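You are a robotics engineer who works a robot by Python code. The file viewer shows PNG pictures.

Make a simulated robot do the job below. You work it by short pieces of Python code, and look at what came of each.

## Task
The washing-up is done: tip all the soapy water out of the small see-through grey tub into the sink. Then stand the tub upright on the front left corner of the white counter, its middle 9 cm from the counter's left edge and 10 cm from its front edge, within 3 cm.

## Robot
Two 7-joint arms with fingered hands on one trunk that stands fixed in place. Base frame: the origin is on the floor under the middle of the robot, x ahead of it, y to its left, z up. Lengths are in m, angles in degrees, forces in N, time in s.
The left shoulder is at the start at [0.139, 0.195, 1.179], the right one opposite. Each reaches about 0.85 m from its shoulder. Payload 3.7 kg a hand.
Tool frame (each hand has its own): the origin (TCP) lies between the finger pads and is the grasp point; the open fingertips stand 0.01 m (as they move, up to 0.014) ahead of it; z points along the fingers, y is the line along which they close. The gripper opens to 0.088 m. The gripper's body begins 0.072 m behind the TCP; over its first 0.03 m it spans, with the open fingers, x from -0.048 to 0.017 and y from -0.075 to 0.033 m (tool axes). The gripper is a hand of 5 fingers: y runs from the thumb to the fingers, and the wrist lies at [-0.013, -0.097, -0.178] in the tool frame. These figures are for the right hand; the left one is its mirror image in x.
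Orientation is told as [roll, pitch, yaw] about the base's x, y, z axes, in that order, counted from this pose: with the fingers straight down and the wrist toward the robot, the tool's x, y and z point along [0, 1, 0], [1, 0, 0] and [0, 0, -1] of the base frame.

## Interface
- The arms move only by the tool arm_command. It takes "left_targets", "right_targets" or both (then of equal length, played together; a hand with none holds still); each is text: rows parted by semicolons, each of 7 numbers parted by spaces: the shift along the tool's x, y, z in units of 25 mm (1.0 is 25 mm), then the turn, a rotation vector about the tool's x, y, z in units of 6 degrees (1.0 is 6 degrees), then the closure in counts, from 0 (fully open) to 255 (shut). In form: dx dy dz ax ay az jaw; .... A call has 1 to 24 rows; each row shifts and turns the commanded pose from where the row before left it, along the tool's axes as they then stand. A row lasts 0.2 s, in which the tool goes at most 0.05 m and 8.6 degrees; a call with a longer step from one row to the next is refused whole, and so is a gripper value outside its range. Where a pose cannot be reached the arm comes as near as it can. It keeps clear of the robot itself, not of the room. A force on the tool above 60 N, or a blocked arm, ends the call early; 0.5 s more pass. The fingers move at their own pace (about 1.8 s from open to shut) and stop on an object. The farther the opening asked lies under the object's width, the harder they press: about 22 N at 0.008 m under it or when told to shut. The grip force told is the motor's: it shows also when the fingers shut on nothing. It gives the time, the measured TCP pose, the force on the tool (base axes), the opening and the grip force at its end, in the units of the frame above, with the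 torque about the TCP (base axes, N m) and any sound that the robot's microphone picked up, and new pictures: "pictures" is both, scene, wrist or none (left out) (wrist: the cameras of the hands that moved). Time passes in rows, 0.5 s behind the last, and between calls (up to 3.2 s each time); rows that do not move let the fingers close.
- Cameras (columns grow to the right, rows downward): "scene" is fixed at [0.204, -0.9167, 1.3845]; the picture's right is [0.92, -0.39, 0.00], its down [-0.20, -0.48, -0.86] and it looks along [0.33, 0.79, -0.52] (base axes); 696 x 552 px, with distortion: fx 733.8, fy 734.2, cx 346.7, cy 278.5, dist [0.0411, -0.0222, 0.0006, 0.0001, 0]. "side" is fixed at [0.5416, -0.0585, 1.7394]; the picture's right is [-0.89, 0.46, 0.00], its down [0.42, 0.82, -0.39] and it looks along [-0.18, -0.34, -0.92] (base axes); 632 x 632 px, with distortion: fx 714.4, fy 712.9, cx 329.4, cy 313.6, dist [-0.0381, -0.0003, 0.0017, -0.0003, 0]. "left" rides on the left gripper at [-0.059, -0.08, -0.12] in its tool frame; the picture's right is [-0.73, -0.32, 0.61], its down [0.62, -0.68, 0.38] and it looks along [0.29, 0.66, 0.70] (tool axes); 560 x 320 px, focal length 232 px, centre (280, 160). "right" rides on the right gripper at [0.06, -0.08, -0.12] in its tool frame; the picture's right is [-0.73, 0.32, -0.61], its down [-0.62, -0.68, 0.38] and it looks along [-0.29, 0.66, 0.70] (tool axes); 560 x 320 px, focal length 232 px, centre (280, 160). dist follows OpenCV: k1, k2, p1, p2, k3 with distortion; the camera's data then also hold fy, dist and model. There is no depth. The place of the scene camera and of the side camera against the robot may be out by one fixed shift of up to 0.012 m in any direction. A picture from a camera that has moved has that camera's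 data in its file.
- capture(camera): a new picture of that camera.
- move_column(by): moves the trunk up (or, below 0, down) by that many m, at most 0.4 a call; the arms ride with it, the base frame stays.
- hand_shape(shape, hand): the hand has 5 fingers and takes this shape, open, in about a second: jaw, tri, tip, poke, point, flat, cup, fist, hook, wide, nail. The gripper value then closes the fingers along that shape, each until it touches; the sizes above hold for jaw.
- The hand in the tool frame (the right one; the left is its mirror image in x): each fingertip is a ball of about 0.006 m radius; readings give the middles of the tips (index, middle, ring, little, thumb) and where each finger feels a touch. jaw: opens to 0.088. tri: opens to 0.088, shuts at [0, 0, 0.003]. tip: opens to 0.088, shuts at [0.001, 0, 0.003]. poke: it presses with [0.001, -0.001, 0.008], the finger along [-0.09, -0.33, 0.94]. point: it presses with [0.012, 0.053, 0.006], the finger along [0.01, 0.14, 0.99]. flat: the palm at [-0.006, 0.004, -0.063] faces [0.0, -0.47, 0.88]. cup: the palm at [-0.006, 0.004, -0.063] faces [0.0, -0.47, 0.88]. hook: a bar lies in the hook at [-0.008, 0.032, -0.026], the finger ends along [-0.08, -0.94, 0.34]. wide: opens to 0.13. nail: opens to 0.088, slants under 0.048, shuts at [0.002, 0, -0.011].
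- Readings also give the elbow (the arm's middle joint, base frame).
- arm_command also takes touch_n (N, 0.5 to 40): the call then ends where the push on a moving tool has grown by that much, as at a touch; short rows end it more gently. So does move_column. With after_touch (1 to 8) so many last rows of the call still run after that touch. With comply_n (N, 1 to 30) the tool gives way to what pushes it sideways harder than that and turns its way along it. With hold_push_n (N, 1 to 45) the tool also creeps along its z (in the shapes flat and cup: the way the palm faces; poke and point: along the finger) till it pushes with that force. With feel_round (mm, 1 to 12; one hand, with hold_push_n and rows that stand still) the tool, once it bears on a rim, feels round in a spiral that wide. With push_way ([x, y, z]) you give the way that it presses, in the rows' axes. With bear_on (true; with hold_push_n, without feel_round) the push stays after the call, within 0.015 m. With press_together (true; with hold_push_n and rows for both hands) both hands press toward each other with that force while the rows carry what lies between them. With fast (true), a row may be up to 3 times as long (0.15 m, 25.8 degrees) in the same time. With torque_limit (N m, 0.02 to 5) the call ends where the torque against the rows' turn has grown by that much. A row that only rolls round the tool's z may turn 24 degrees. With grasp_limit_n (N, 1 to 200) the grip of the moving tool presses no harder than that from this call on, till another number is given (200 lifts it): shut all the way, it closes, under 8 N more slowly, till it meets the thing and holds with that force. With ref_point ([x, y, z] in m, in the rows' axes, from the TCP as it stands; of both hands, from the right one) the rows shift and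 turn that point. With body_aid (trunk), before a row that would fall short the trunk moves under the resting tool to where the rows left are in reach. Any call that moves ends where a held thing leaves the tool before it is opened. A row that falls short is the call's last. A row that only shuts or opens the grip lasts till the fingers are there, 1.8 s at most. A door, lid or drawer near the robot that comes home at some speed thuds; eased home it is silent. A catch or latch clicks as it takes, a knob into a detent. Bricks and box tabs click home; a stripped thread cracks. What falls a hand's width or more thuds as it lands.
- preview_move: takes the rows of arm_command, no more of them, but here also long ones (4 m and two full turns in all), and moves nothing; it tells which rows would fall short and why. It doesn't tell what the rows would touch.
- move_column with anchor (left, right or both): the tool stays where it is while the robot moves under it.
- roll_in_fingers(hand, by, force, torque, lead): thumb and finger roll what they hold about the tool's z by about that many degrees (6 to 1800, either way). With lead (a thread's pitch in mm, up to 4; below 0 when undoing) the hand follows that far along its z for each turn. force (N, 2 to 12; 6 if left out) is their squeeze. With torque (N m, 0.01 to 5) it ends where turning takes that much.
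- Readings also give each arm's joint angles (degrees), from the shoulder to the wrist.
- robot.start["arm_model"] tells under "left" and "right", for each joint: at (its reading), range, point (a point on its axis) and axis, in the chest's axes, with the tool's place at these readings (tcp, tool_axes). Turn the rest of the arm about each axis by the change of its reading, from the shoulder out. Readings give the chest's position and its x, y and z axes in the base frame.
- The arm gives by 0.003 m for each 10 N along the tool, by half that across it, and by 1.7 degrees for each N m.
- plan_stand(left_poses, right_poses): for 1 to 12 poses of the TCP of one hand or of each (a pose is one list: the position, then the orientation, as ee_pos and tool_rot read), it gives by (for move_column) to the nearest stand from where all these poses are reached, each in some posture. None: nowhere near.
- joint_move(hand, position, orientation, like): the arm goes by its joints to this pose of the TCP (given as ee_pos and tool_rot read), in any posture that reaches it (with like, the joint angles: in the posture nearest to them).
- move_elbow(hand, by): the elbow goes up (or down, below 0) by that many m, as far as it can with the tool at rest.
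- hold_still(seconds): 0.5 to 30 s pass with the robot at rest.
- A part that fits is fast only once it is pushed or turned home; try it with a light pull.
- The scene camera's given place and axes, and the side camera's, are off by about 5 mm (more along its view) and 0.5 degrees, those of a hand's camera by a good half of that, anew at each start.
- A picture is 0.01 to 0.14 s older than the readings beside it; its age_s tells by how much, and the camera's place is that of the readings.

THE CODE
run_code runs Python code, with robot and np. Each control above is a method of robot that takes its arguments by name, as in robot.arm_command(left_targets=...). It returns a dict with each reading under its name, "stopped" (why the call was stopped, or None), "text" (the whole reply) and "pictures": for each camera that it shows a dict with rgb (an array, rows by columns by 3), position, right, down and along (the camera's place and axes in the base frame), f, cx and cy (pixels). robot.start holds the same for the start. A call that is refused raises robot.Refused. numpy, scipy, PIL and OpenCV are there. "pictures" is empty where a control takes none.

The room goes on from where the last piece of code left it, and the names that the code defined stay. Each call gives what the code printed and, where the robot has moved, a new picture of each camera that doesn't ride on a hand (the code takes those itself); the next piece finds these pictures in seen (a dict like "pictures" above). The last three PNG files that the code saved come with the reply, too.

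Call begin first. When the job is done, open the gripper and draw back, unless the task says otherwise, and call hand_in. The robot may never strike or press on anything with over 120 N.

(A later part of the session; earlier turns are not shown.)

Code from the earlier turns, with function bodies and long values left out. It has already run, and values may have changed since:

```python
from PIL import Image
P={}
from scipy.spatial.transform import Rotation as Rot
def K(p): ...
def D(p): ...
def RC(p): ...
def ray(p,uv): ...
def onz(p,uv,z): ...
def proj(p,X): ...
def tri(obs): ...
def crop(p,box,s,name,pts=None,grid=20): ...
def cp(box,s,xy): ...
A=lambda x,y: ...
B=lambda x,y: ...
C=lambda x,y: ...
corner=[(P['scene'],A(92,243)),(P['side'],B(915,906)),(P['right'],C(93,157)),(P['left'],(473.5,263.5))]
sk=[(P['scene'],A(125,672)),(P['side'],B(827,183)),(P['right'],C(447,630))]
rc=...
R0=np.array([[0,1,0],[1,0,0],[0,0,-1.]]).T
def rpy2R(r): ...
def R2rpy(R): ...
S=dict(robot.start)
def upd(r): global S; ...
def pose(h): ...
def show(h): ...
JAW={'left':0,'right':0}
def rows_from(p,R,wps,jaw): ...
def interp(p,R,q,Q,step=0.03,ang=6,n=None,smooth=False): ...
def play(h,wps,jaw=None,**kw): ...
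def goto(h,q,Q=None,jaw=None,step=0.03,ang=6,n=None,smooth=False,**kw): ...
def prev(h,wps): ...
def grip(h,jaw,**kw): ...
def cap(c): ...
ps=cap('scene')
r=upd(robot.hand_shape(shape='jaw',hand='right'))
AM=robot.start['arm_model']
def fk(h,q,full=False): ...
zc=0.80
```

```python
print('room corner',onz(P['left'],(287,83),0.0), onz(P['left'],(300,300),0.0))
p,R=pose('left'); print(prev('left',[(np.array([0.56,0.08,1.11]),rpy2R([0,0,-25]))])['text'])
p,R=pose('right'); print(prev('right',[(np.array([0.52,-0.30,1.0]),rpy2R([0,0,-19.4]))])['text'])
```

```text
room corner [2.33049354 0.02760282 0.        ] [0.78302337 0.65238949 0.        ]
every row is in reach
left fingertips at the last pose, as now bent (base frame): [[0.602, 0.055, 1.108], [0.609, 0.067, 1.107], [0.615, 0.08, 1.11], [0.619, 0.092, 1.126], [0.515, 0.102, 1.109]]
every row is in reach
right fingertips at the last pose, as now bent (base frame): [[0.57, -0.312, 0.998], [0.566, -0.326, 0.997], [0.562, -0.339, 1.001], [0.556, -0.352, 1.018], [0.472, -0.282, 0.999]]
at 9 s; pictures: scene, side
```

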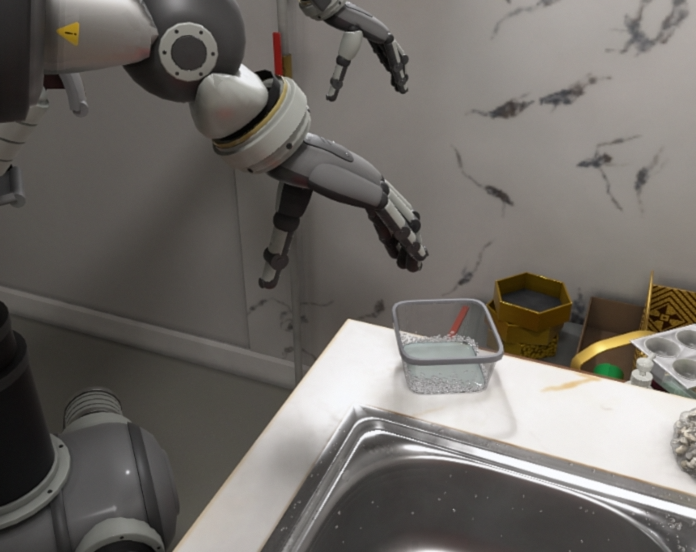

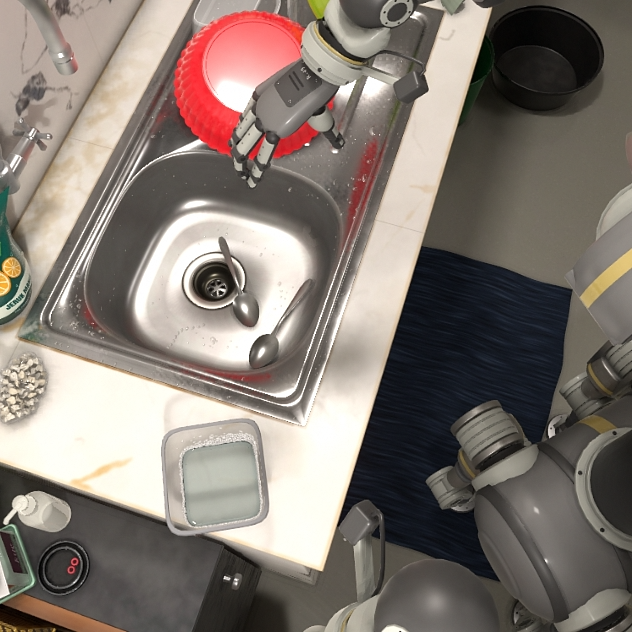

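```python
goto('left',[0.56,0.08,1.11],[0,0,-25]); show('left')
V=[P['right'],P['left']]
goto('right',[0.46,-0.38,1.0],[0,0,-19.4]); show('right')
V.append(cap('right')); Image.fromarray(V[-1]['rgb']).resize((1120,640),Image.LANCZOS).save('a.png')
goto('right',[0.54,-0.28,0.95],[0,0,-19.4]); show('right')
V.append(cap('right')); Image.fromarray(V[-1]['rgb']).resize((1120,640),Image.LANCZOS).save('b.png')
V.append(cap('left')); Image.fromarray(V[-1]['rgb']).resize((1120,640),Image.LANCZOS).save('c.png')
```

```text
t 10.9 stop None {'ee_pos': [0.5596, 0.0795, 1.1091], 'tool_rot': [0.3, -0.2, -25.2], 'contact_force': [-0.3, 0.4, 0.1], 'ft_torque': [0.03, 0.02, -0.03], 'finger_gap': 0.0876, 'grasp_force': 0.1, 'shape': 'jaw', 'fingertips': [[-0.0052, 0.0488, 0.0024], [0.009, 0.0491, 0.0031], [0.0225, 0.0503, -0.0004], [0.0358, 0.0487, -0.0157], [-0.0006, -0.0501, 0.0011]], 'joint angles': [119.6, 47.5, -83.5, 122.6, -104.0, 75.4, -126.9], 'elbow': [0.3816, 0.4175, 1.2368], 'mean force': [0.1, -0.44, -0.04]}
t 12.9 stop None {'ee_pos': [0.4611, -0.3809, 0.9989], 'tool_rot': [0.2, 0.2, -19.3], 'contact_force': [-0.4, 0.3, 0.5], 'ft_torque': [0.02, 0.03, 0.02], 'finger_gap': 0.082, 'grasp_force': 0.2, 'shape': 'jaw', 'fingertips': [[0.0053, 0.0481, 0.003], [-0.009, 0.05, 0.0024], [-0.0229, 0.0508, 0.0005], [-0.0359, 0.0485, -0.016], [0.0011, -0.0499, 0.0011]], 'joint angles': [41.5, 111.3, -35.8, 138.9, 57.2, -53.1, 75.7], 'elbow': [0.1193, -0.512, 1.2865], 'mean force': [-0.1, -0.07, 0.42]}
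t 15.1 stop None {'ee_pos': [0.5401, -0.2806, 0.9538], 'tool_rot': [0.0, -0.1, -19.7], 'contact_force': [-0.7, -0.3, 1.1], 'ft_torque': [0.01, 0.0, 0.01], 'finger_gap': 0.082, 'grasp_force': 0.1, 'shape': 'jaw', 'fingertips': [[0.0053, 0.0481, 0.003], [-0.009, 0.05, 0.0024], [-0.0229, 0.0508, 0.0005], [-0.0359, 0.0485, -0.016], [0.0011, -0.0499, 0.0011]], 'joint angles': [47.2, 61.5, -30.1, 132.1, 37.6, -94.9, 66.0], 'elbow': [0.2486, -0.4785, 1.0434], 'mean force': [-0.1, -0.07, 0.42]}
at 16 s; pictures: scene, side, a.png, b.png, c.png
```

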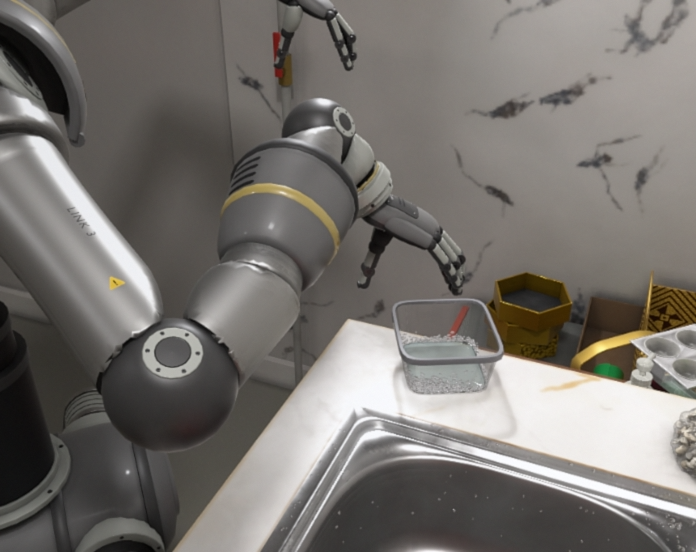

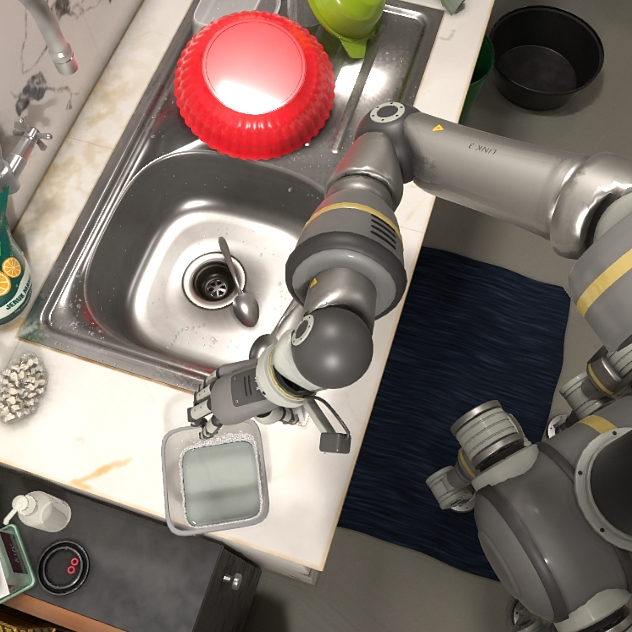

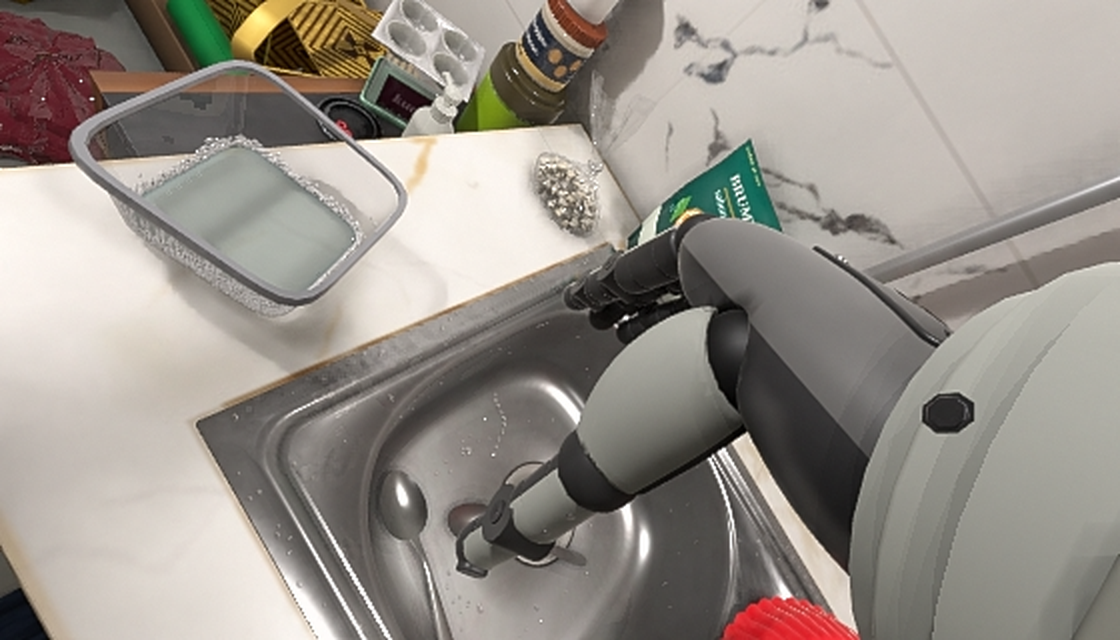

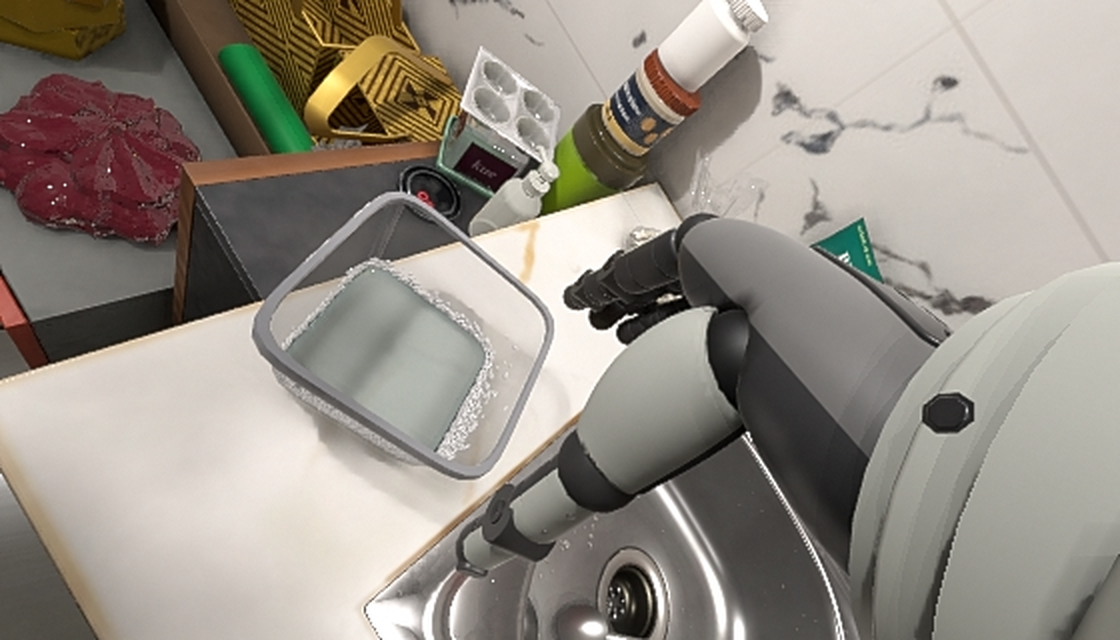

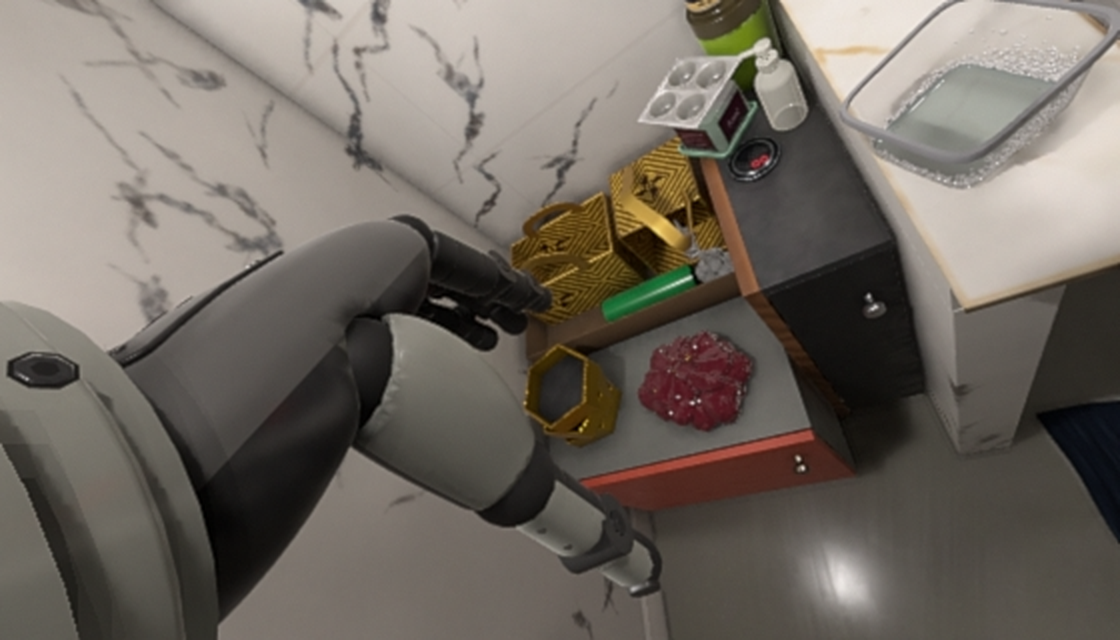

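```python
from scipy.optimize import least_squares
H=lambda x,y:(x/2-.5,y/2-.5)
def rimpts(x,n=12,inset=0,dz=0):
    cx,cy,cz,yaw,a,b,r=x; a-=inset;b-=inset; pts=[]
    for k,(sx,sy) in enumerate([(1,1),(-1,1),(-1,-1),(1,-1)]):
        for t in np.linspace(k*90,k*90+90,n):
            pts.append([sx*(a-r)+r*np.cos(np.radians(t)),sy*(b-r)+r*np.sin(np.radians(t)),0])
    return Rot.from_euler('z',yaw,degrees=True).apply(pts)+[cx,cy,cz+dz]
def dist_poly(uv,poly):
    a=poly;b=np.roll(poly,-1,0);d=b-a;t=np.clip(((uv-a)*d).sum(1)/((d*d).sum(1)+1e-12),0,1);e=a+t[:,None]*d-uv
    i=np.argmin((e*e).sum(1));return np.sign(d[i,0]*e[i,1]-d[i,1]*e[i,0])*np.linalg.norm(e[i])
crop(V[3],(115,85,290,250),6,'a.png'); crop(V[2],(25,20,215,170),6,'b.png'); crop(V[4],(400,0,560,170),6,'c.png')
```

```text
at 16 s; pictures: a.png, b.png, c.png
```

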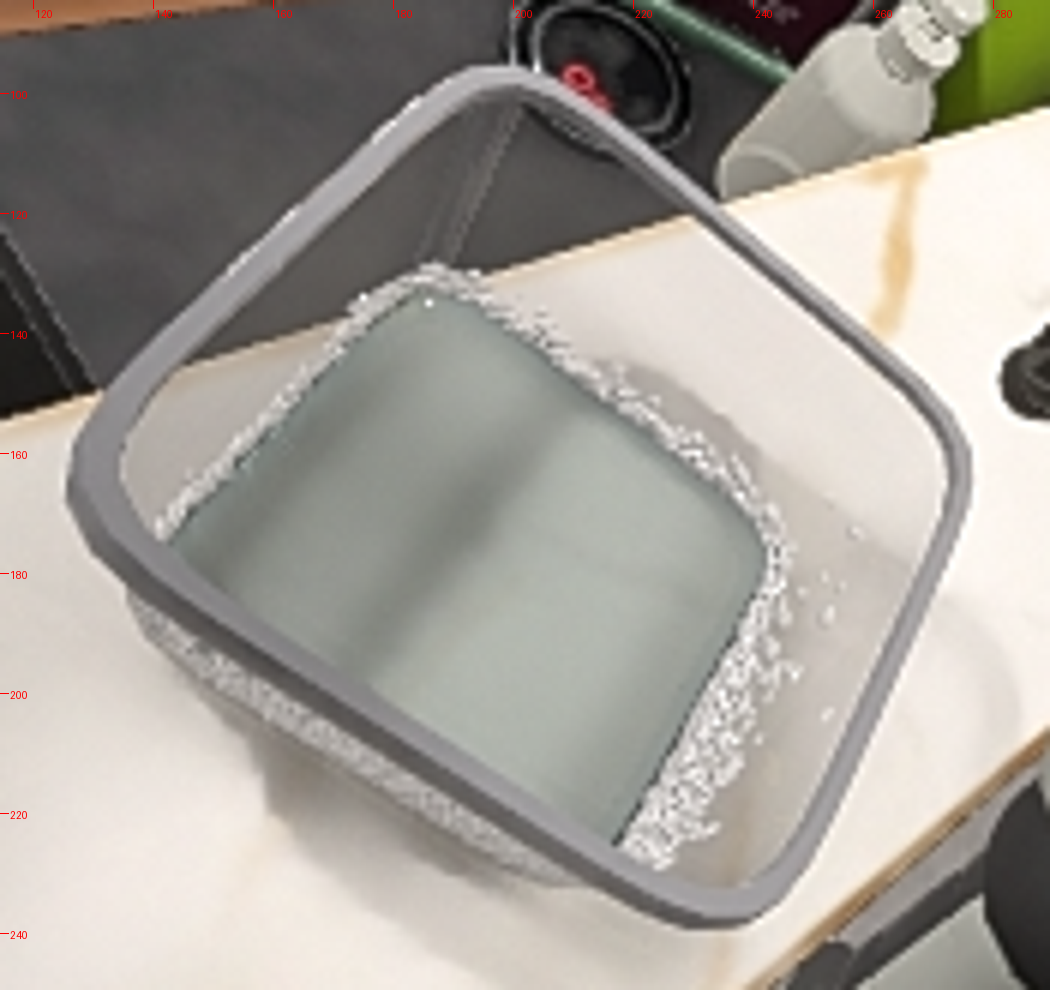

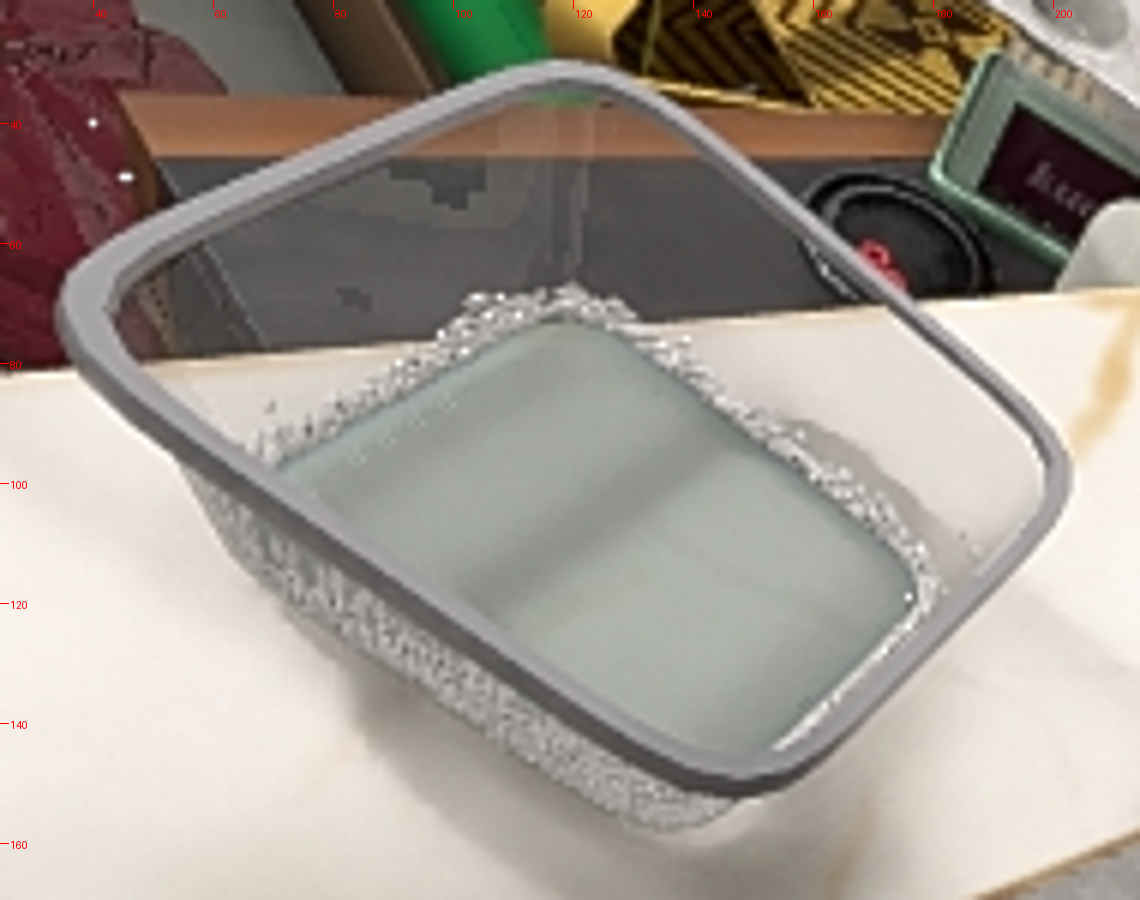

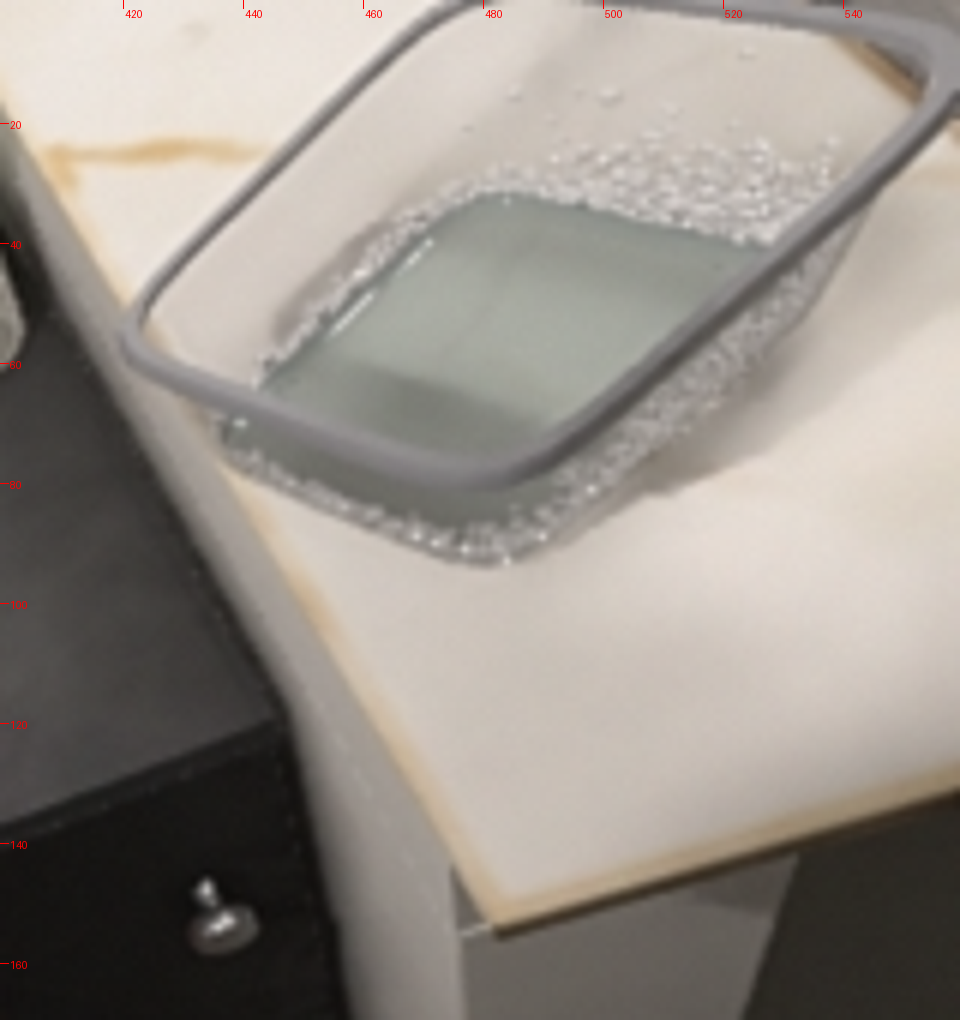

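```python
a3=lambda l:[cp((115,85),6,q) for q in l]; a2=lambda l:[cp((25,20),6,q) for q in l]; a4=lambda l:[cp((400,0),6,q) for q in l]
obs=[(V[3],a3([(97,470),(135,395),(250,270),(400,135),(500,82),(570,102),(700,200),(850,335),(935,420),(958,480),(920,590),(850,740),(790,865),(725,905),(640,878),(450,752),(250,622),(135,545)])),
(V[2],a2([(88,315),(125,258),(280,190),(450,108),(560,73),(640,95),(760,195),(900,312),(1020,420),(1056,480),(1015,555),(900,670),(810,752),(740,778),(650,750),(450,612),(250,475),(130,390)])),
(V[4],a4([(133,340),(170,282),(290,160),(420,30),(650,2),(850,25),(940,70),(880,155),(720,300),(570,432),(490,472),(400,455),(250,402)])),
(V[0],[C(*q) for q in [(452,168),(550,148),(680,138),(745,142),(830,240),(900,335),(927,392),(880,428),(770,462),(690,477),(620,425),(530,310),(465,225)]]),
(V[1],[H(*q) for q in [(940,245),(1000,208),(1100,172),(960,305),(1010,368),(1050,390),(1110,378)]])]
def res(x): 
    out=[]
    for p,l in obs:
        poly=proj(p,rimpts(x)); out+=[dist_poly(np.array(u),poly) for u in l]
    return out
f=least_squares(res,[0.604,-0.264,0.862,-19.4,0.058,0.064,0.018],x_scale=[.01,.01,.01,5,.01,.01,.01]); TUB=f.x; print(f.x.round(4),np.std(f.fun))
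co=[(V[0],C(93,157)),(V[1],(473.5,263.5)),(V[4],a4([(497,927)])[0])]
print('corner',tri(co))
print('sinkc',tri([(V[0],C(447,630)),(V[2],H(194,423)),(V[3],H(362,607))]))
print('water bl',tri([(V[3],a3([(430,290)])[0]),(V[2],a2([(575,322)])[0]),(V[4],a4([(225,435)])[0])]))
print('water br',tri([(V[3],a3([(765,545)])[0]),(V[2],a2([(915,595)])[0]),(V[4],a4([(485,197)])[0])]))
for z in (0.80,0.805):
  print(z,[onz(V[3],H(*q),z).round(4) for q in [(2,380),(250,303),(520,225),(655,183),(2,432),(105,635)]])
crop(V[3],(115,85,290,250),6,'a.png',rimpts(TUB)); crop(P['scene'],(330,270,530,430),5,'b.png',rimpts(TUB));crop(P['side'],(140,390,360,590),5,'c.png',rimpts(TUB))
```

```text
[  0.6047  -0.2673   0.8661 -18.2784   0.0584   0.0628   0.0203] 1.3111057526305803
corner (array([ 0.53677794, -0.11203422,  0.80405747]), [0.001, 0.0006, 0.0012])
sinkc (array([ 0.47796522, -0.28392024,  0.80144377]), [0.0011, 0.0015, 0.0007])
water bl (array([ 0.65722922, -0.23809367,  0.81392346]), [0.0019, 0.0013, 0.0008])
water br (array([ 0.62754126, -0.32365265,  0.81312987]), [0.0031, 0.0017, 0.0016])
0.8 [array([ 0.5484, -0.1214,  0.8   ]), array([ 0.6145, -0.1854,  0.8   ]), array([ 0.7688, -0.3417,  0.8   ]), array([ 0.9583, -0.5282,  0.8   ]), array([ 0.5294, -0.1308,  0.8   ]), array([ 0.4653, -0.1907,  0.8   ])]
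0.805 [array([ 0.5472, -0.1228,  0.805 ]), array([ 0.6122, -0.1856,  0.805 ]), array([ 0.7636, -0.3391,  0.805 ]), array([ 0.9496, -0.5221,  0.805 ]), array([ 0.5286, -0.1321,  0.805 ]), array([ 0.4656, -0.1908,  0.805 ])]
at 16 s; pictures: a.png, b.png, c.png
```

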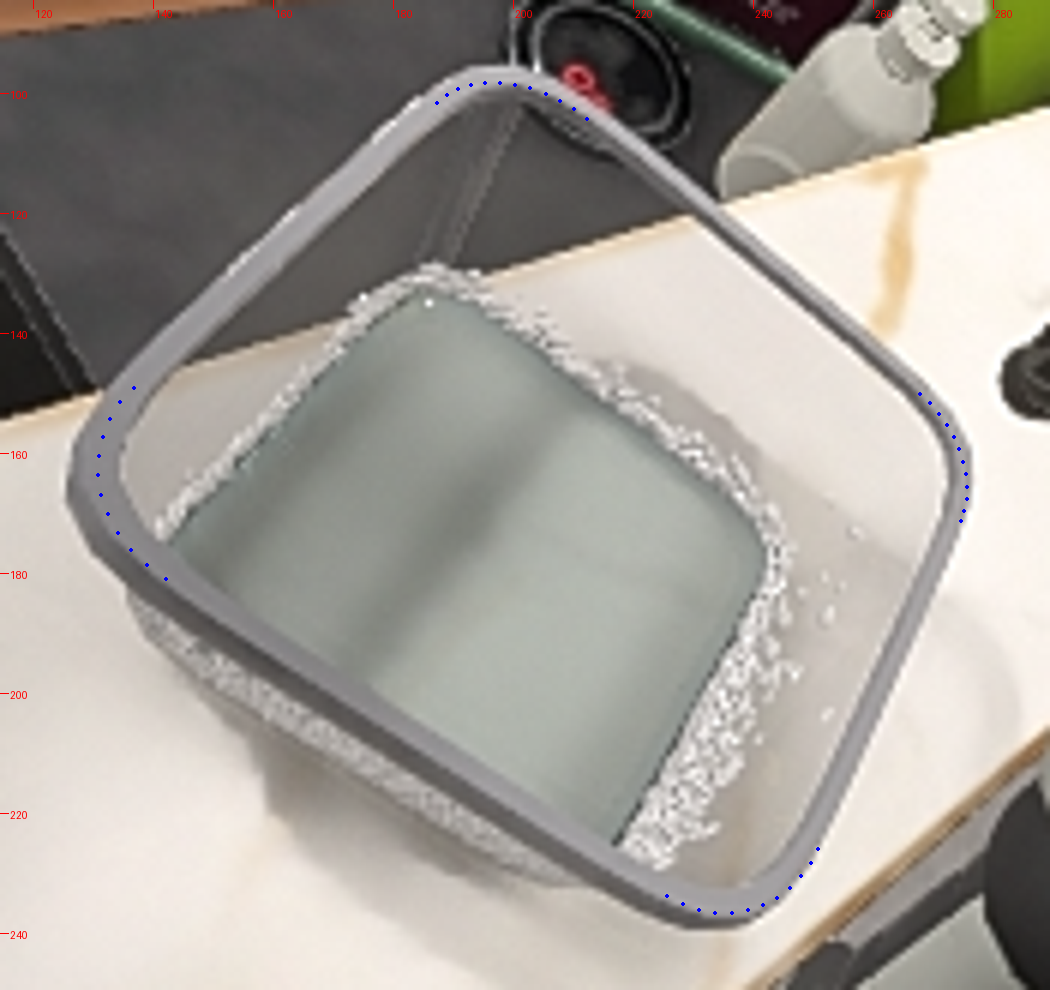

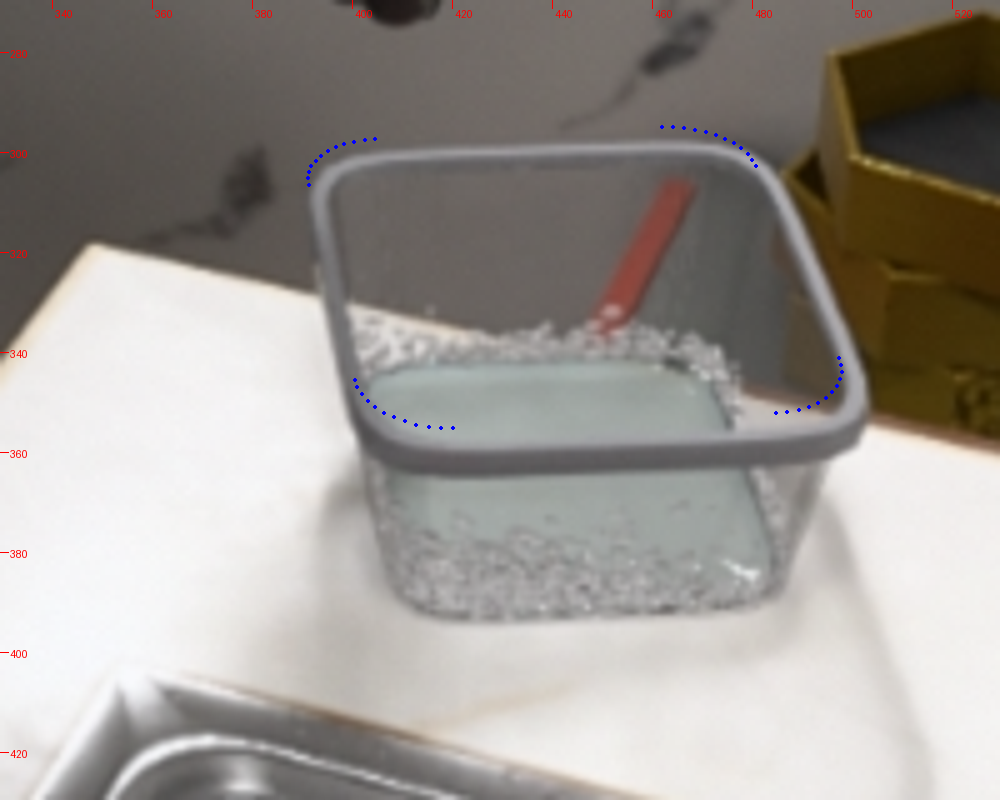

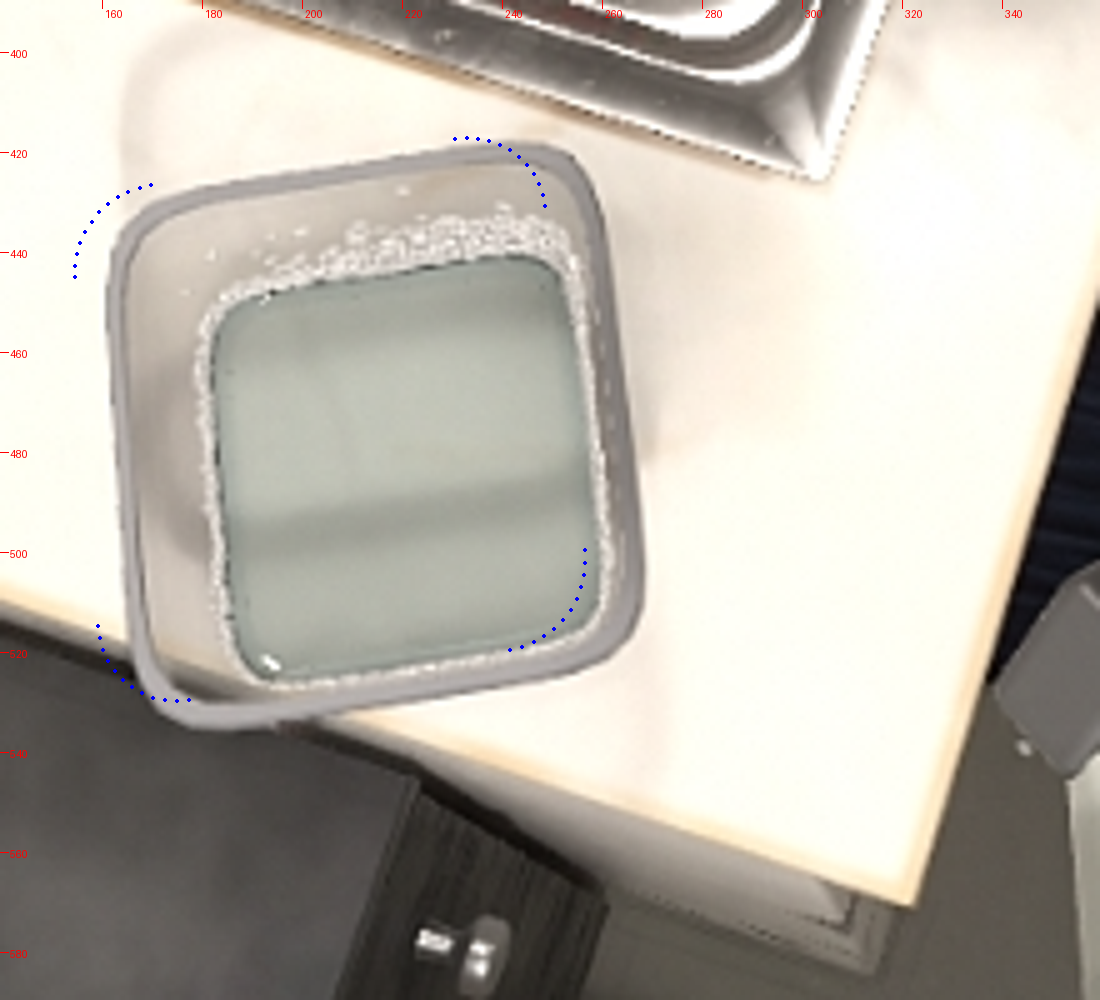

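```python
Rz=lambda a:Rot.from_euler('z',a,degrees=True).as_matrix()
TC=np.array([0.6047,-0.2673,0.866]); TY=-18.6
G_p=np.array([-0.052,0.010,-0.023]); G_R=rpy2R([0,-15,0])
def tcp_of(c,T): return c+T@G_p, T@G_R
def pour_pose(lip,psi,phi,th,L):
    u=np.array([np.sin(np.radians(phi)),np.cos(np.radians(phi)),0]); ax=np.cross([0,0,1],u)
    T=Rz(psi)@Rot.from_rotvec(ax*np.radians(th)).as_matrix()
    return tcp_of(np.array(lip)-T@L,T)
WR=np.array([-0.013,-0.097,-0.178]); CAM=np.array([0.06,-0.08,-0.12])
g=tcp_of(TC,Rz(TY)); print(g[0],R2rpy(g[1]))
for name,phi,L in [('pron-corner',40,np.array([.0525,.057,0])),('pron-side',15,np.array([.045,.062,0])),('sup-corner',140,np.array([.0525,-.057,0])),('sup-side',165,np.array([.045,-.062,0]))]:
  for psi in (-60,-35,-10,15):
    lip=[0.49,-0.56,0.84]
    w=[g,(g[0]+[0,0,0.07],g[1]),pour_pose([0.49,-0.56,0.93],psi,phi,0,L)]+[pour_pose([0.49,-0.56,z],psi,phi,t,L) for t,z in [(25,.9),(50,.86),(70,.84),(90,.84),(110,.84)]]
    t=prev('right',w)['text'].split('\n')
    p,R=w[-1]
    print(name,psi,'tcp',p.round(2),'wrist',(p+R@WR).round(2),'cam',(p+R@CAM).round(2),'|',[x for x in t if 'fingertips' not in x])
```

```text
[ 0.55860564 -0.24123643  0.843     ] [  0.  -15.  -18.6]
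pron-corner -60 tcp [ 0.51 -0.51  0.94] wrist [ 0.7  -0.45  0.99] cam [ 0.63 -0.41  0.93] | ['every row is in reach']
pron-corner -35 tcp [ 0.49 -0.51  0.94] wrist [ 0.63 -0.37  0.99] cam [ 0.55 -0.37  0.93] | ['every row is in reach']
pron-corner -10 tcp [ 0.47 -0.51  0.94] wrist [ 0.54 -0.33  0.99] cam [ 0.47 -0.36  0.93] | ['every row is in reach']
pron-corner 15 tcp [ 0.45 -0.53  0.94] wrist [ 0.43 -0.33  0.99] cam [ 0.38 -0.39  0.93] | ['every row is in reach']
pron-side -60 tcp [ 0.47 -0.48  0.92] wrist [ 0.59 -0.31  0.91] cam [ 0.52 -0.34  0.86] | ['every row is in reach']
pron-side -35 tcp [ 0.44 -0.5   0.92] wrist [ 0.48 -0.3   0.91] cam [ 0.43 -0.35  0.86] | ['every row is in reach']
pron-side -10 tcp [ 0.42 -0.52  0.92] wrist [ 0.37 -0.33  0.91] cam [ 0.34 -0.4   0.86] | ['every row is in reach']
pron-side 15 tcp [ 0.41 -0.56  0.92] wrist [ 0.28 -0.4   0.91] cam [ 0.29 -0.48  0.86] | ['every row is in reach']
sup-corner -60 tcp [ 0.45 -0.57  0.96] wrist [ 0.28 -0.68  0.98] cam [ 0.36 -0.67  1.04] | ['every row is in reach']
sup-corner -35 tcp [ 0.45 -0.58  0.96] wrist [ 0.35 -0.76  0.98] cam [ 0.42 -0.71  1.04] | ['every row is in reach']
sup-corner -10 tcp [ 0.47 -0.59  0.96] wrist [ 0.45 -0.8   0.98] cam [ 0.49 -0.73  1.04] | ['right hand would fall short: row 8 (row 8: joint 6 at its end (1 is at the shoulder); short by 0.039 m and 18.0 degrees; no clear posture reaches the last pose from here; with body_aid the robot looks for a place from which the rows are in reach)']
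sup-corner 15 tcp [ 0.48 -0.6   0.96] wrist [ 0.55 -0.79  0.98] cam [ 0.56 -0.71  1.04] | ['right hand would fall short: row 7, 8 (row 7: joint 6 at its end (1 is at the shoulder); short by 0.026 m and 12.0 degrees; no clear posture reaches the last pose from here; with body_aid the robot looks for a place from which the rows are in reach)']
sup-side -60 tcp [ 0.43 -0.51  0.94] wrist [ 0.23 -0.52  0.91] cam [ 0.28 -0.54  0.99] | ['every row is in reach']
sup-side -35 tcp [ 0.42 -0.54  0.94] wrist [ 0.24 -0.63  0.91] cam [ 0.29 -0.63  0.99] | ['every row is in reach']
sup-side -10 tcp [ 0.42 -0.58  0.94] wrist [ 0.29 -0.73  0.91] cam [ 0.34 -0.7   0.99] | ['every row is in reach']
sup-side 15 tcp [ 0.43 -0.61  0.94] wrist [ 0.38 -0.8   0.91] cam [ 0.41 -0.75  0.99] | ['right hand would fall short: row 7, 8 (row 7: joint 6 at its end (1 is at the shoulder); short by 0.013 m and 8.0 degrees; no clear posture reaches the last pose from here; with body_aid the robot looks for a place from which the rows are in reach)']
at 20 s; pictures: scene, side
```

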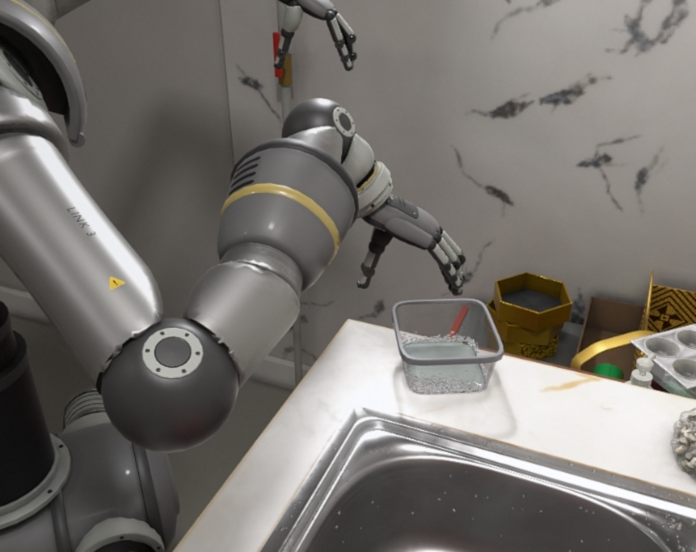

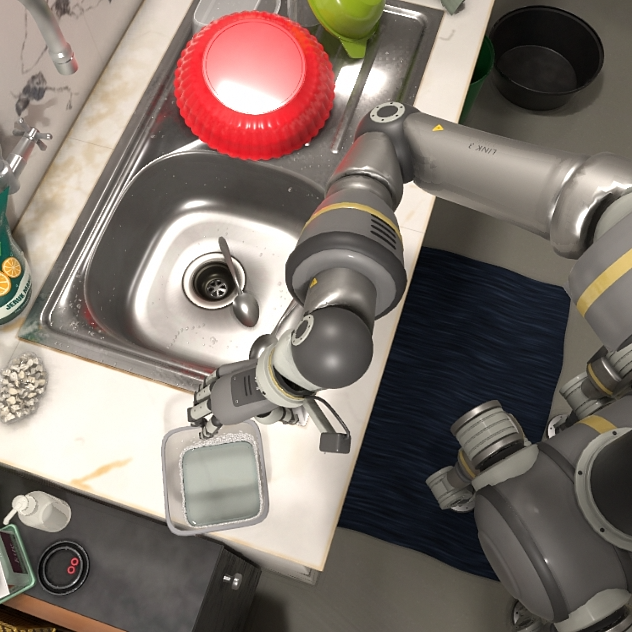

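```python
RNG=np.array(AM['right']['range'])
def iks(p,R,N=25,seed=0):
    rng=np.random.default_rng(seed);out=[]
    for k in range(N):
        q0=RNG[:,0]+(RNG[:,1]-RNG[:,0])*rng.uniform(.1,.9,7)
        def f(q):
            a,B_=fk('right',q);return np.r_[(a-p)*100,Rot.from_matrix(B_.T@R).as_rotvec()*20]
        s=least_squares(f,q0,bounds=(RNG[:,0]+1,RNG[:,1]-1),max_nfev=40)
        if s.cost<1e-3: out.append((s.x,fk('right',s.x,True)[2][3]))
    return sorted(out,key=lambda t:(np.sign(t[0][5]),t[1][2]))
Lc=np.array([.0525,.057,0])
np.set_printoptions(suppress=True,linewidth=160)
for nm,(p,R) in [('grasp',g),('start',pour_pose([0.49,-0.56,0.93],-10,40,0,Lc)),('60',pour_pose([0.49,-0.56,0.85],-10,40,60,Lc)),('110',pour_pose([0.49,-0.56,0.84],-10,40,110,Lc)),('110b',pour_pose([0.49,-0.56,0.84],15,40,110,Lc))]:
    print(nm,p.round(3))
    for q,e in iks(p,R,20): print('  ',q.round(0),e.round(2))
```

```text
grasp [ 0.559 -0.241  0.843]
   [ 15.  -3.   5. 126. -13. -72.  10.] [ 0.15 -0.18  0.85]
   [ 14.   6.  -1. 126. -12. -74.  20.] [ 0.15 -0.23  0.85]
   [ 20.  35. -21. 126.  -6. -79.  52.] [ 0.18 -0.38  0.9 ]
   [ 52.  59. -65. 126.   3. -80.  87.] [ 0.26 -0.47  1.03]
   [  83.   61. -101.  126.    7.  -79.  104.] [ 0.3  -0.47  1.1 ]
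start [ 0.379 -0.588  0.907]
   [-23.  37.  61. 111.  72. -58. -20.] [-0.01 -0.42  0.98]
   [  85.  121. -104.  111.  114.   -4.  -25.] [-0.   -0.49  1.23]
   [  55.  119.  -89.  111.  -93.  -13. -169.] [ 0.05 -0.5   1.29]
   [ -26.  135.  -61.  111.  -69.  -64. -156.] [ 0.3  -0.45  1.33]
   [ -22.   36.   61.  111. -109.   59.  160.] [-0.01 -0.41  0.97]
   [ 90.  19. 106. 111. 155. 113.  66.] [ 0.43 -0.33  1.08]
   [-63.  52.  65. 111. -94.  24. 170.] [-0.04 -0.48  1.14]
   [  79.  120. -101.  111.    7.    2.   84.] [ 0.01 -0.5   1.24]
   [128.  33. 118. 111. 124.  87.  36.] [ 0.39 -0.4   1.26]
   [ 33. 121. -79. 111.  94.  25.  12.] [ 0.1  -0.5   1.32]
60 [ 0.403 -0.568  0.928]
   [ 37.   7.  46. 120. -26. -98. -73.] [ 0.27 -0.26  0.88]
   [-20.  71.  32. 120.  31. -94.   6.] [ 0.1  -0.51  1.09]
   [-24.  72.  34. 120.  33. -92.   8.] [ 0.1  -0.52  1.1 ]
   [ 48. 101. -55. 120.  43. -77.  28.] [ 0.13 -0.53  1.22]
   [ 127.   -3.  124.  120.  -36.  -28. -166.] [ 0.46 -0.2   1.27]
   [137.   5. 132. 120. -16. -22. 164.] [ 0.43 -0.25  1.32]
   [ -1. 123. -27. 120.  49. -55.  50.] [ 0.22 -0.48  1.33]
   [ -5. 128. -27. 120.  49. -51.  54.] [ 0.24 -0.47  1.35]
   [ 57.  -7.  62. 120. 140.  83.  85.] [ 0.36 -0.18  0.93]
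   [  -2.   56.   27.  120. -159.  101.  170.] [ 0.1  -0.48  1.01]
   [ 88. -15.  90. 120. 131.  59.  60.] [ 0.45 -0.14  1.07]
110 [ 0.468 -0.513  0.945]
   [ 33.  13.  10.  99. -66. -99. -67.] [ 0.25 -0.28  0.88]
   [  33.   16.    8.   99.  -64. -101.  -66.] [ 0.25 -0.29  0.88]
   [  32.   20.    4.   99.  -60. -105.  -64.] [ 0.25 -0.31  0.89]
   [  32.   21.    4.   99.  -59. -106.  -63.] [ 0.25 -0.31  0.89]
   [  32.   25.   -1.   99.  -54. -110.  -60.] [ 0.24 -0.34  0.9 ]
   [ 46. -15.  40.  99. -92. -66. -73.] [ 0.31 -0.13  0.9 ]
   [  54.  -22.   52.   99. -102.  -55.  -71.] [ 0.34 -0.09  0.94]
   [ 116.   56. -138.   99.   49. -114.   18.] [ 0.34 -0.46  1.19]
   [ 118.   54. -141.   99.   51. -113.   19.] [ 0.35 -0.45  1.2 ]
   [ -61.  127.   37.   99.   52. -112.   20.] [ 0.35 -0.45  1.2 ]
   [ 34.   8.  15.  99. 109.  94. 111.] [ 0.26 -0.25  0.87]
   [ 41.  -8.  31.  99.  95.  75. 107.] [ 0.29 -0.17  0.89]
110b [ 0.451 -0.527  0.945]
   [  37.  -22.   46.  119.  -59.  -44. -106.] [ 0.26 -0.09  0.89]
   [  34.   72.  -43.  119.   -5. -112.  -21.] [ 0.19 -0.51  1.07]
   [  53.   76.  -65.  119.    1. -112.  -13.] [ 0.21 -0.51  1.1 ]
   [  70.   77.  -85.  119.    5. -112.   -9.] [ 0.22 -0.51  1.12]
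   [  79.   77.  -95.  119.    7. -112.   -6.] [ 0.23 -0.51  1.13]
   [  84.   77. -101.  119.    8. -112.   -5.] [ 0.23 -0.51  1.13]
   [  84.   77. -101.  119.    8. -112.   -5.] [ 0.23 -0.51  1.13]
   [ 21.   1.  24. 119. 125.  69.  94.] [ 0.18 -0.22  0.85]
   [ 26.  -9.  32. 119. 123.  59.  86.] [ 0.21 -0.16  0.86]
   [ 32. -17.  40. 119. 121.  50.  79.] [ 0.24 -0.12  0.87]
   [ 16.  59. -17. 119. 161. 109. 143.] [ 0.16 -0.48  1.  ]
   [ 112.  -22.  133.  119. -123.   32.  -92.] [ 0.46 -0.09  1.18]
   [ -44.  129.    8.  119. -144.   98. -151.] [ 0.34 -0.45  1.26]
at 20 s; pictures: none, as the robot has not moved
```

```python
def ik_near(p,R,q0,ez=None):
    def f(q):
        a,B_,pts=fk('right',q,True);r=np.r_[(a-p)*100,Rot.from_matrix(B_.T@R).as_rotvec()*20,(q-q0)*1e-4]
        if ez is not None: r=np.r_[r,(pts[3][2]-ez)*1.0]
        return r
    s=least_squares(f,np.clip(q0,RNG[:,0]+1.1,RNG[:,1]-1.1),bounds=(RNG[:,0]+1,RNG[:,1]-1),max_nfev=40)
    return s.x,fk('right',s.x,True)[2][3],np.linalg.norm(s.fun[:6])
q0=np.array(S['right_joint angles'])
for name,phi,L,psis in [('pron',40,Lc,(0,15,30)),('pron',20,np.array([.05,.06,0]),(-10,10,30)),('sup',140,np.array([.0525,-.057,0]),(-90,-75,-60,-45)),('sup',160,np.array([.05,-.06,0]),(-75,-60,-45,-30))]:
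  for psi in psis:
    q=q0;print(name,phi,psi)
    for t,z in [(0,.93),(35,.89),(70,.85),(105,.85)]:
        p,R=pour_pose([0.49,-0.55,z],psi,phi,t,L); q,e,err=ik_near(p,R,q,1.15)
        print('   ',t,q.round(0),e.round(2),round(err,2),(p+R@WR).round(2))
```

```text
pron 40 0
    0 [-65.  56.  65. 103. 115. -27. -43.] [-0.02 -0.49  1.14] 0.0 [ 0.25 -0.61  1.05]
    35 [-64.  62.  72. 118.  56. -54.  -1.] [ 0.01 -0.5   1.15] 0.0 [ 0.31 -0.53  1.11]
    70 [-48.  83.  50. 122.  33. -89.   8.] [ 0.13 -0.53  1.15] 0.0 [ 0.41 -0.42  1.08]
    105 [ -63.  114.   47.  112.   36. -114.   14.] [ 0.29 -0.49  1.19] 0.0 [ 0.49 -0.32  1.01]
pron 40 15
    0 [-45.  61.  59.  86. 123. -50. -64.] [ 0.02 -0.5   1.1 ] 0.0 [ 0.27 -0.67  1.05]
    35 [-63.  63.  72. 108.  73. -46. -30.] [ 0.02 -0.51  1.15] 0.0 [ 0.32 -0.57  1.11]
    70 [-58.  75.  60. 123.  30. -75.  -7.] [ 0.08 -0.52  1.15] 0.0 [ 0.38 -0.44  1.08]
    105 [ -65.  103.   48.  122.   17. -108.    3.] [ 0.24 -0.51  1.17] 0.0 [ 0.43 -0.33  1.01]
pron 40 30
    0 [-36.  72.  47.  66. 136. -65. -84.] [ 0.09 -0.52  1.11] 0.0 [ 0.31 -0.72  1.05]
    35 [-61.  67.  71.  97.  93. -46. -61.] [ 0.04 -0.51  1.15] 0.0 [ 0.33 -0.62  1.11]
    70 [-62.  70.  64. 121.  33. -58. -23.] [ 0.05 -0.52  1.15] 0.0 [ 0.35 -0.48  1.08]
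    105 [-65.  91.  47. 129.   0. -95.  -8.] [ 0.17 -0.53  1.16] 0.0 [ 0.37 -0.35  1.01]
pron 20 -10
    0 [-65.  53.  65. 112.  84. -22.  -7.] [-0.04 -0.48  1.14] 0.0 [ 0.24 -0.57  1.05]
    35 [-65.  59.  65. 126.  30. -50.  23.] [-0.01 -0.49  1.15] 0.0 [ 0.29 -0.49  1.07]
    70 [-60.  79.  47. 130.   5. -87.  28.] [ 0.1  -0.53  1.15] 0.0 [ 0.35 -0.39  1.03]
    105 [ -53.  125.   13.  123.   23. -114.   47.] [ 0.33 -0.46  1.22] 0.0 [ 0.39 -0.31  0.96]
pron 20 10
    0 [-54.  60.  62.  91. 124. -42. -60.] [ 0.01 -0.5   1.12] 0.0 [ 0.26 -0.65  1.05]
    35 [-65.  58.  67. 113.  60. -30. -20.] [-0.01 -0.49  1.15] 0.0 [ 0.28 -0.56  1.07]
    70 [-65.  65.  53. 128.  -2. -55.  12.] [ 0.02 -0.51  1.15] 0.0 [ 0.3  -0.45  1.03]
    105 [-48.  88.  15. 129. -26. -96.  13.] [ 0.15 -0.53  1.15] 0.0 [ 0.31 -0.36  0.96]
pron 20 30
    0 [-28.  71.  44.  65. 131. -68. -82.] [ 0.09 -0.52  1.1 ] 0.01 [ 0.31 -0.73  1.05]
    35 [-64.  65.  67.  96. 112. -31. -81.] [ 0.02 -0.51  1.15] 0.0 [ 0.3  -0.63  1.07]
    70 [-65.  59.  57. 117.   5. -23.  -7.] [-0.01 -0.49  1.14] 0.0 [ 0.28 -0.52  1.03]
    105 [-65.  67.  37. 125. -49. -59.  13.] [ 0.03 -0.51  1.14] 0.0 [ 0.26 -0.43  0.96]
sup 140 -90
    0 [  99.   64. -101.  104.   43. -109.  132.] [ 0.31 -0.48  1.15] 0.0 [ 0.54 -0.31  1.05]
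    35 [ 70.  84. -64. 119.  44. -84. 142.] [ 0.2  -0.52  1.15] 0.0 [ 0.46 -0.37  1.11]
    70 [ 109.  107. -110.  123.   41.  -39.  154.] [ 0.07 -0.52  1.17] 0.0 [ 0.35 -0.46  1.08]
    105 [ 112.  121. -124.  112.   42.    8.  160.] [-0.01 -0.49  1.15] 0.0 [ 0.26 -0.54  1.01]
sup 140 -75
    0 [  71.   71.  -72.  119.   28. -109.  118.] [ 0.25 -0.5   1.11] 0.0 [ 0.48 -0.3   1.05]
    35 [ 122.   93. -119.  125.   43.  -72.  131.] [ 0.15 -0.53  1.17] 0.0 [ 0.42 -0.39  1.11]
    70 [ 117.  113. -115.  118.   67.  -32.  114.] [ 0.04 -0.51  1.15] 0.0 [ 0.34 -0.5   1.08]
    105 [  83.  111. -107.   99.   35.   33.  171.] [ 0.05 -0.52  1.21] 0.0 [ 0.27 -0.6   1.01]
sup 140 -60
    0 [ 46.  80. -50. 130.  20. -98. 109.] [ 0.19 -0.52  1.12] 0.0 [ 0.41 -0.31  1.05]
    35 [ 92. 101. -92. 129.  46. -57. 116.] [ 0.1  -0.53  1.19] 0.0 [ 0.38 -0.41  1.11]
    70 [ 117.  114. -114.  111.  100.  -33.   72.] [ 0.03 -0.51  1.15] 0.0 [ 0.33 -0.54  1.08]
    105 [ 131.  114. -130.   84.  163.  -52.   28.] [ 0.04 -0.51  1.12] 0.0 [ 0.29 -0.66  1.01]
sup 140 -45
    0 [ 61.  94. -74. 137.  15. -79. 110.] [ 0.15 -0.53  1.18] 0.0 [ 0.36 -0.34  1.05]
    35 [ 118.  111. -112.  128.   56.  -51.   86.] [ 0.05 -0.52  1.15] 0.0 [ 0.35 -0.45  1.11]
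    70 [ 118.  112. -114.  102.  122.  -44.   41.] [ 0.04 -0.51  1.15] 0.0 [ 0.33 -0.59  1.08]
    105 [ 167.  115. -146.   66.  142.  -80.   34.] [ 0.1  -0.5   1.06] 0.01 [ 0.32 -0.71  1.01]
sup 160 -75
    0 [  88.   72.  -91.  118.   32. -105.  122.] [ 0.26 -0.5   1.14] 0.0 [ 0.48 -0.3   1.05]
    35 [ 56.  90. -61. 129.  25. -76. 146.] [ 0.17 -0.53  1.17] 0.0 [ 0.4  -0.36  1.07]
    70 [ 126.  113. -136.  130.   -3.  -42.  171.] [ 0.04 -0.51  1.12] 0.0 [ 0.31 -0.42  1.02]
    105 [ 147.  146. -142.  120.   -7.   -4.  171.] [-0.05 -0.4   0.99] 0.15 [ 0.24 -0.47  0.95]
sup 160 -60
    0 [ 48.  79. -51. 129.  20. -98. 109.] [ 0.2  -0.52  1.11] 0.0 [ 0.42 -0.31  1.05]
    35 [  94.  100. -101.  133.   21.  -59.  135.] [ 0.11 -0.53  1.18] 0.0 [ 0.36 -0.39  1.07]
    70 [ 113.  117. -125.  125.   -1.  -18.  164.] [ 0.01 -0.5   1.15] 0.0 [ 0.29 -0.47  1.02]
    105 [ 111.  118. -135.  109.   64.   33.  120.] [-0.   -0.5   1.15] 0.0 [ 0.23 -0.54  0.95]
sup 160 -45
    0 [ 56.  93. -68. 137.  16. -79. 109.] [ 0.15 -0.53  1.18] 0.0 [ 0.36 -0.34  1.05]
    35 [ 100.  111. -108.  133.   26.  -39.  115.] [ 0.05 -0.52  1.18] 0.01 [ 0.32 -0.43  1.07]
    70 [ 105.  118. -119.  116.  -12.    6.  171.] [ 0.   -0.5   1.17] 0.01 [ 0.27 -0.53  1.02]
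    105 [ 112.  114. -134.   95.   33.   46.  151.] [ 0.02 -0.51  1.15] 0.0 [ 0.24 -0.6   0.95]
sup 160 -30
    0 [ 50. 106. -72. 139.   4. -56. 111.] [ 0.11 -0.52  1.24] 0.01 [ 0.31 -0.38  1.05]
    35 [ 100.  117. -108.  128.   54.  -22.   76.] [ 0.01 -0.5   1.19] 0.01 [ 0.29 -0.47  1.07]
    70 [ 110.  117. -120.  104.  -20.   30.  171.] [ 0.01 -0.5   1.16] 0.0 [ 0.27 -0.58  1.02]
    105 [ 114.  105. -139.   77.   24.   66.  161.] [ 0.07 -0.52  1.15] 0.0 [ 0.26 -0.67  0.95]
at 20 s; pictures: none, as the robot has not moved
```

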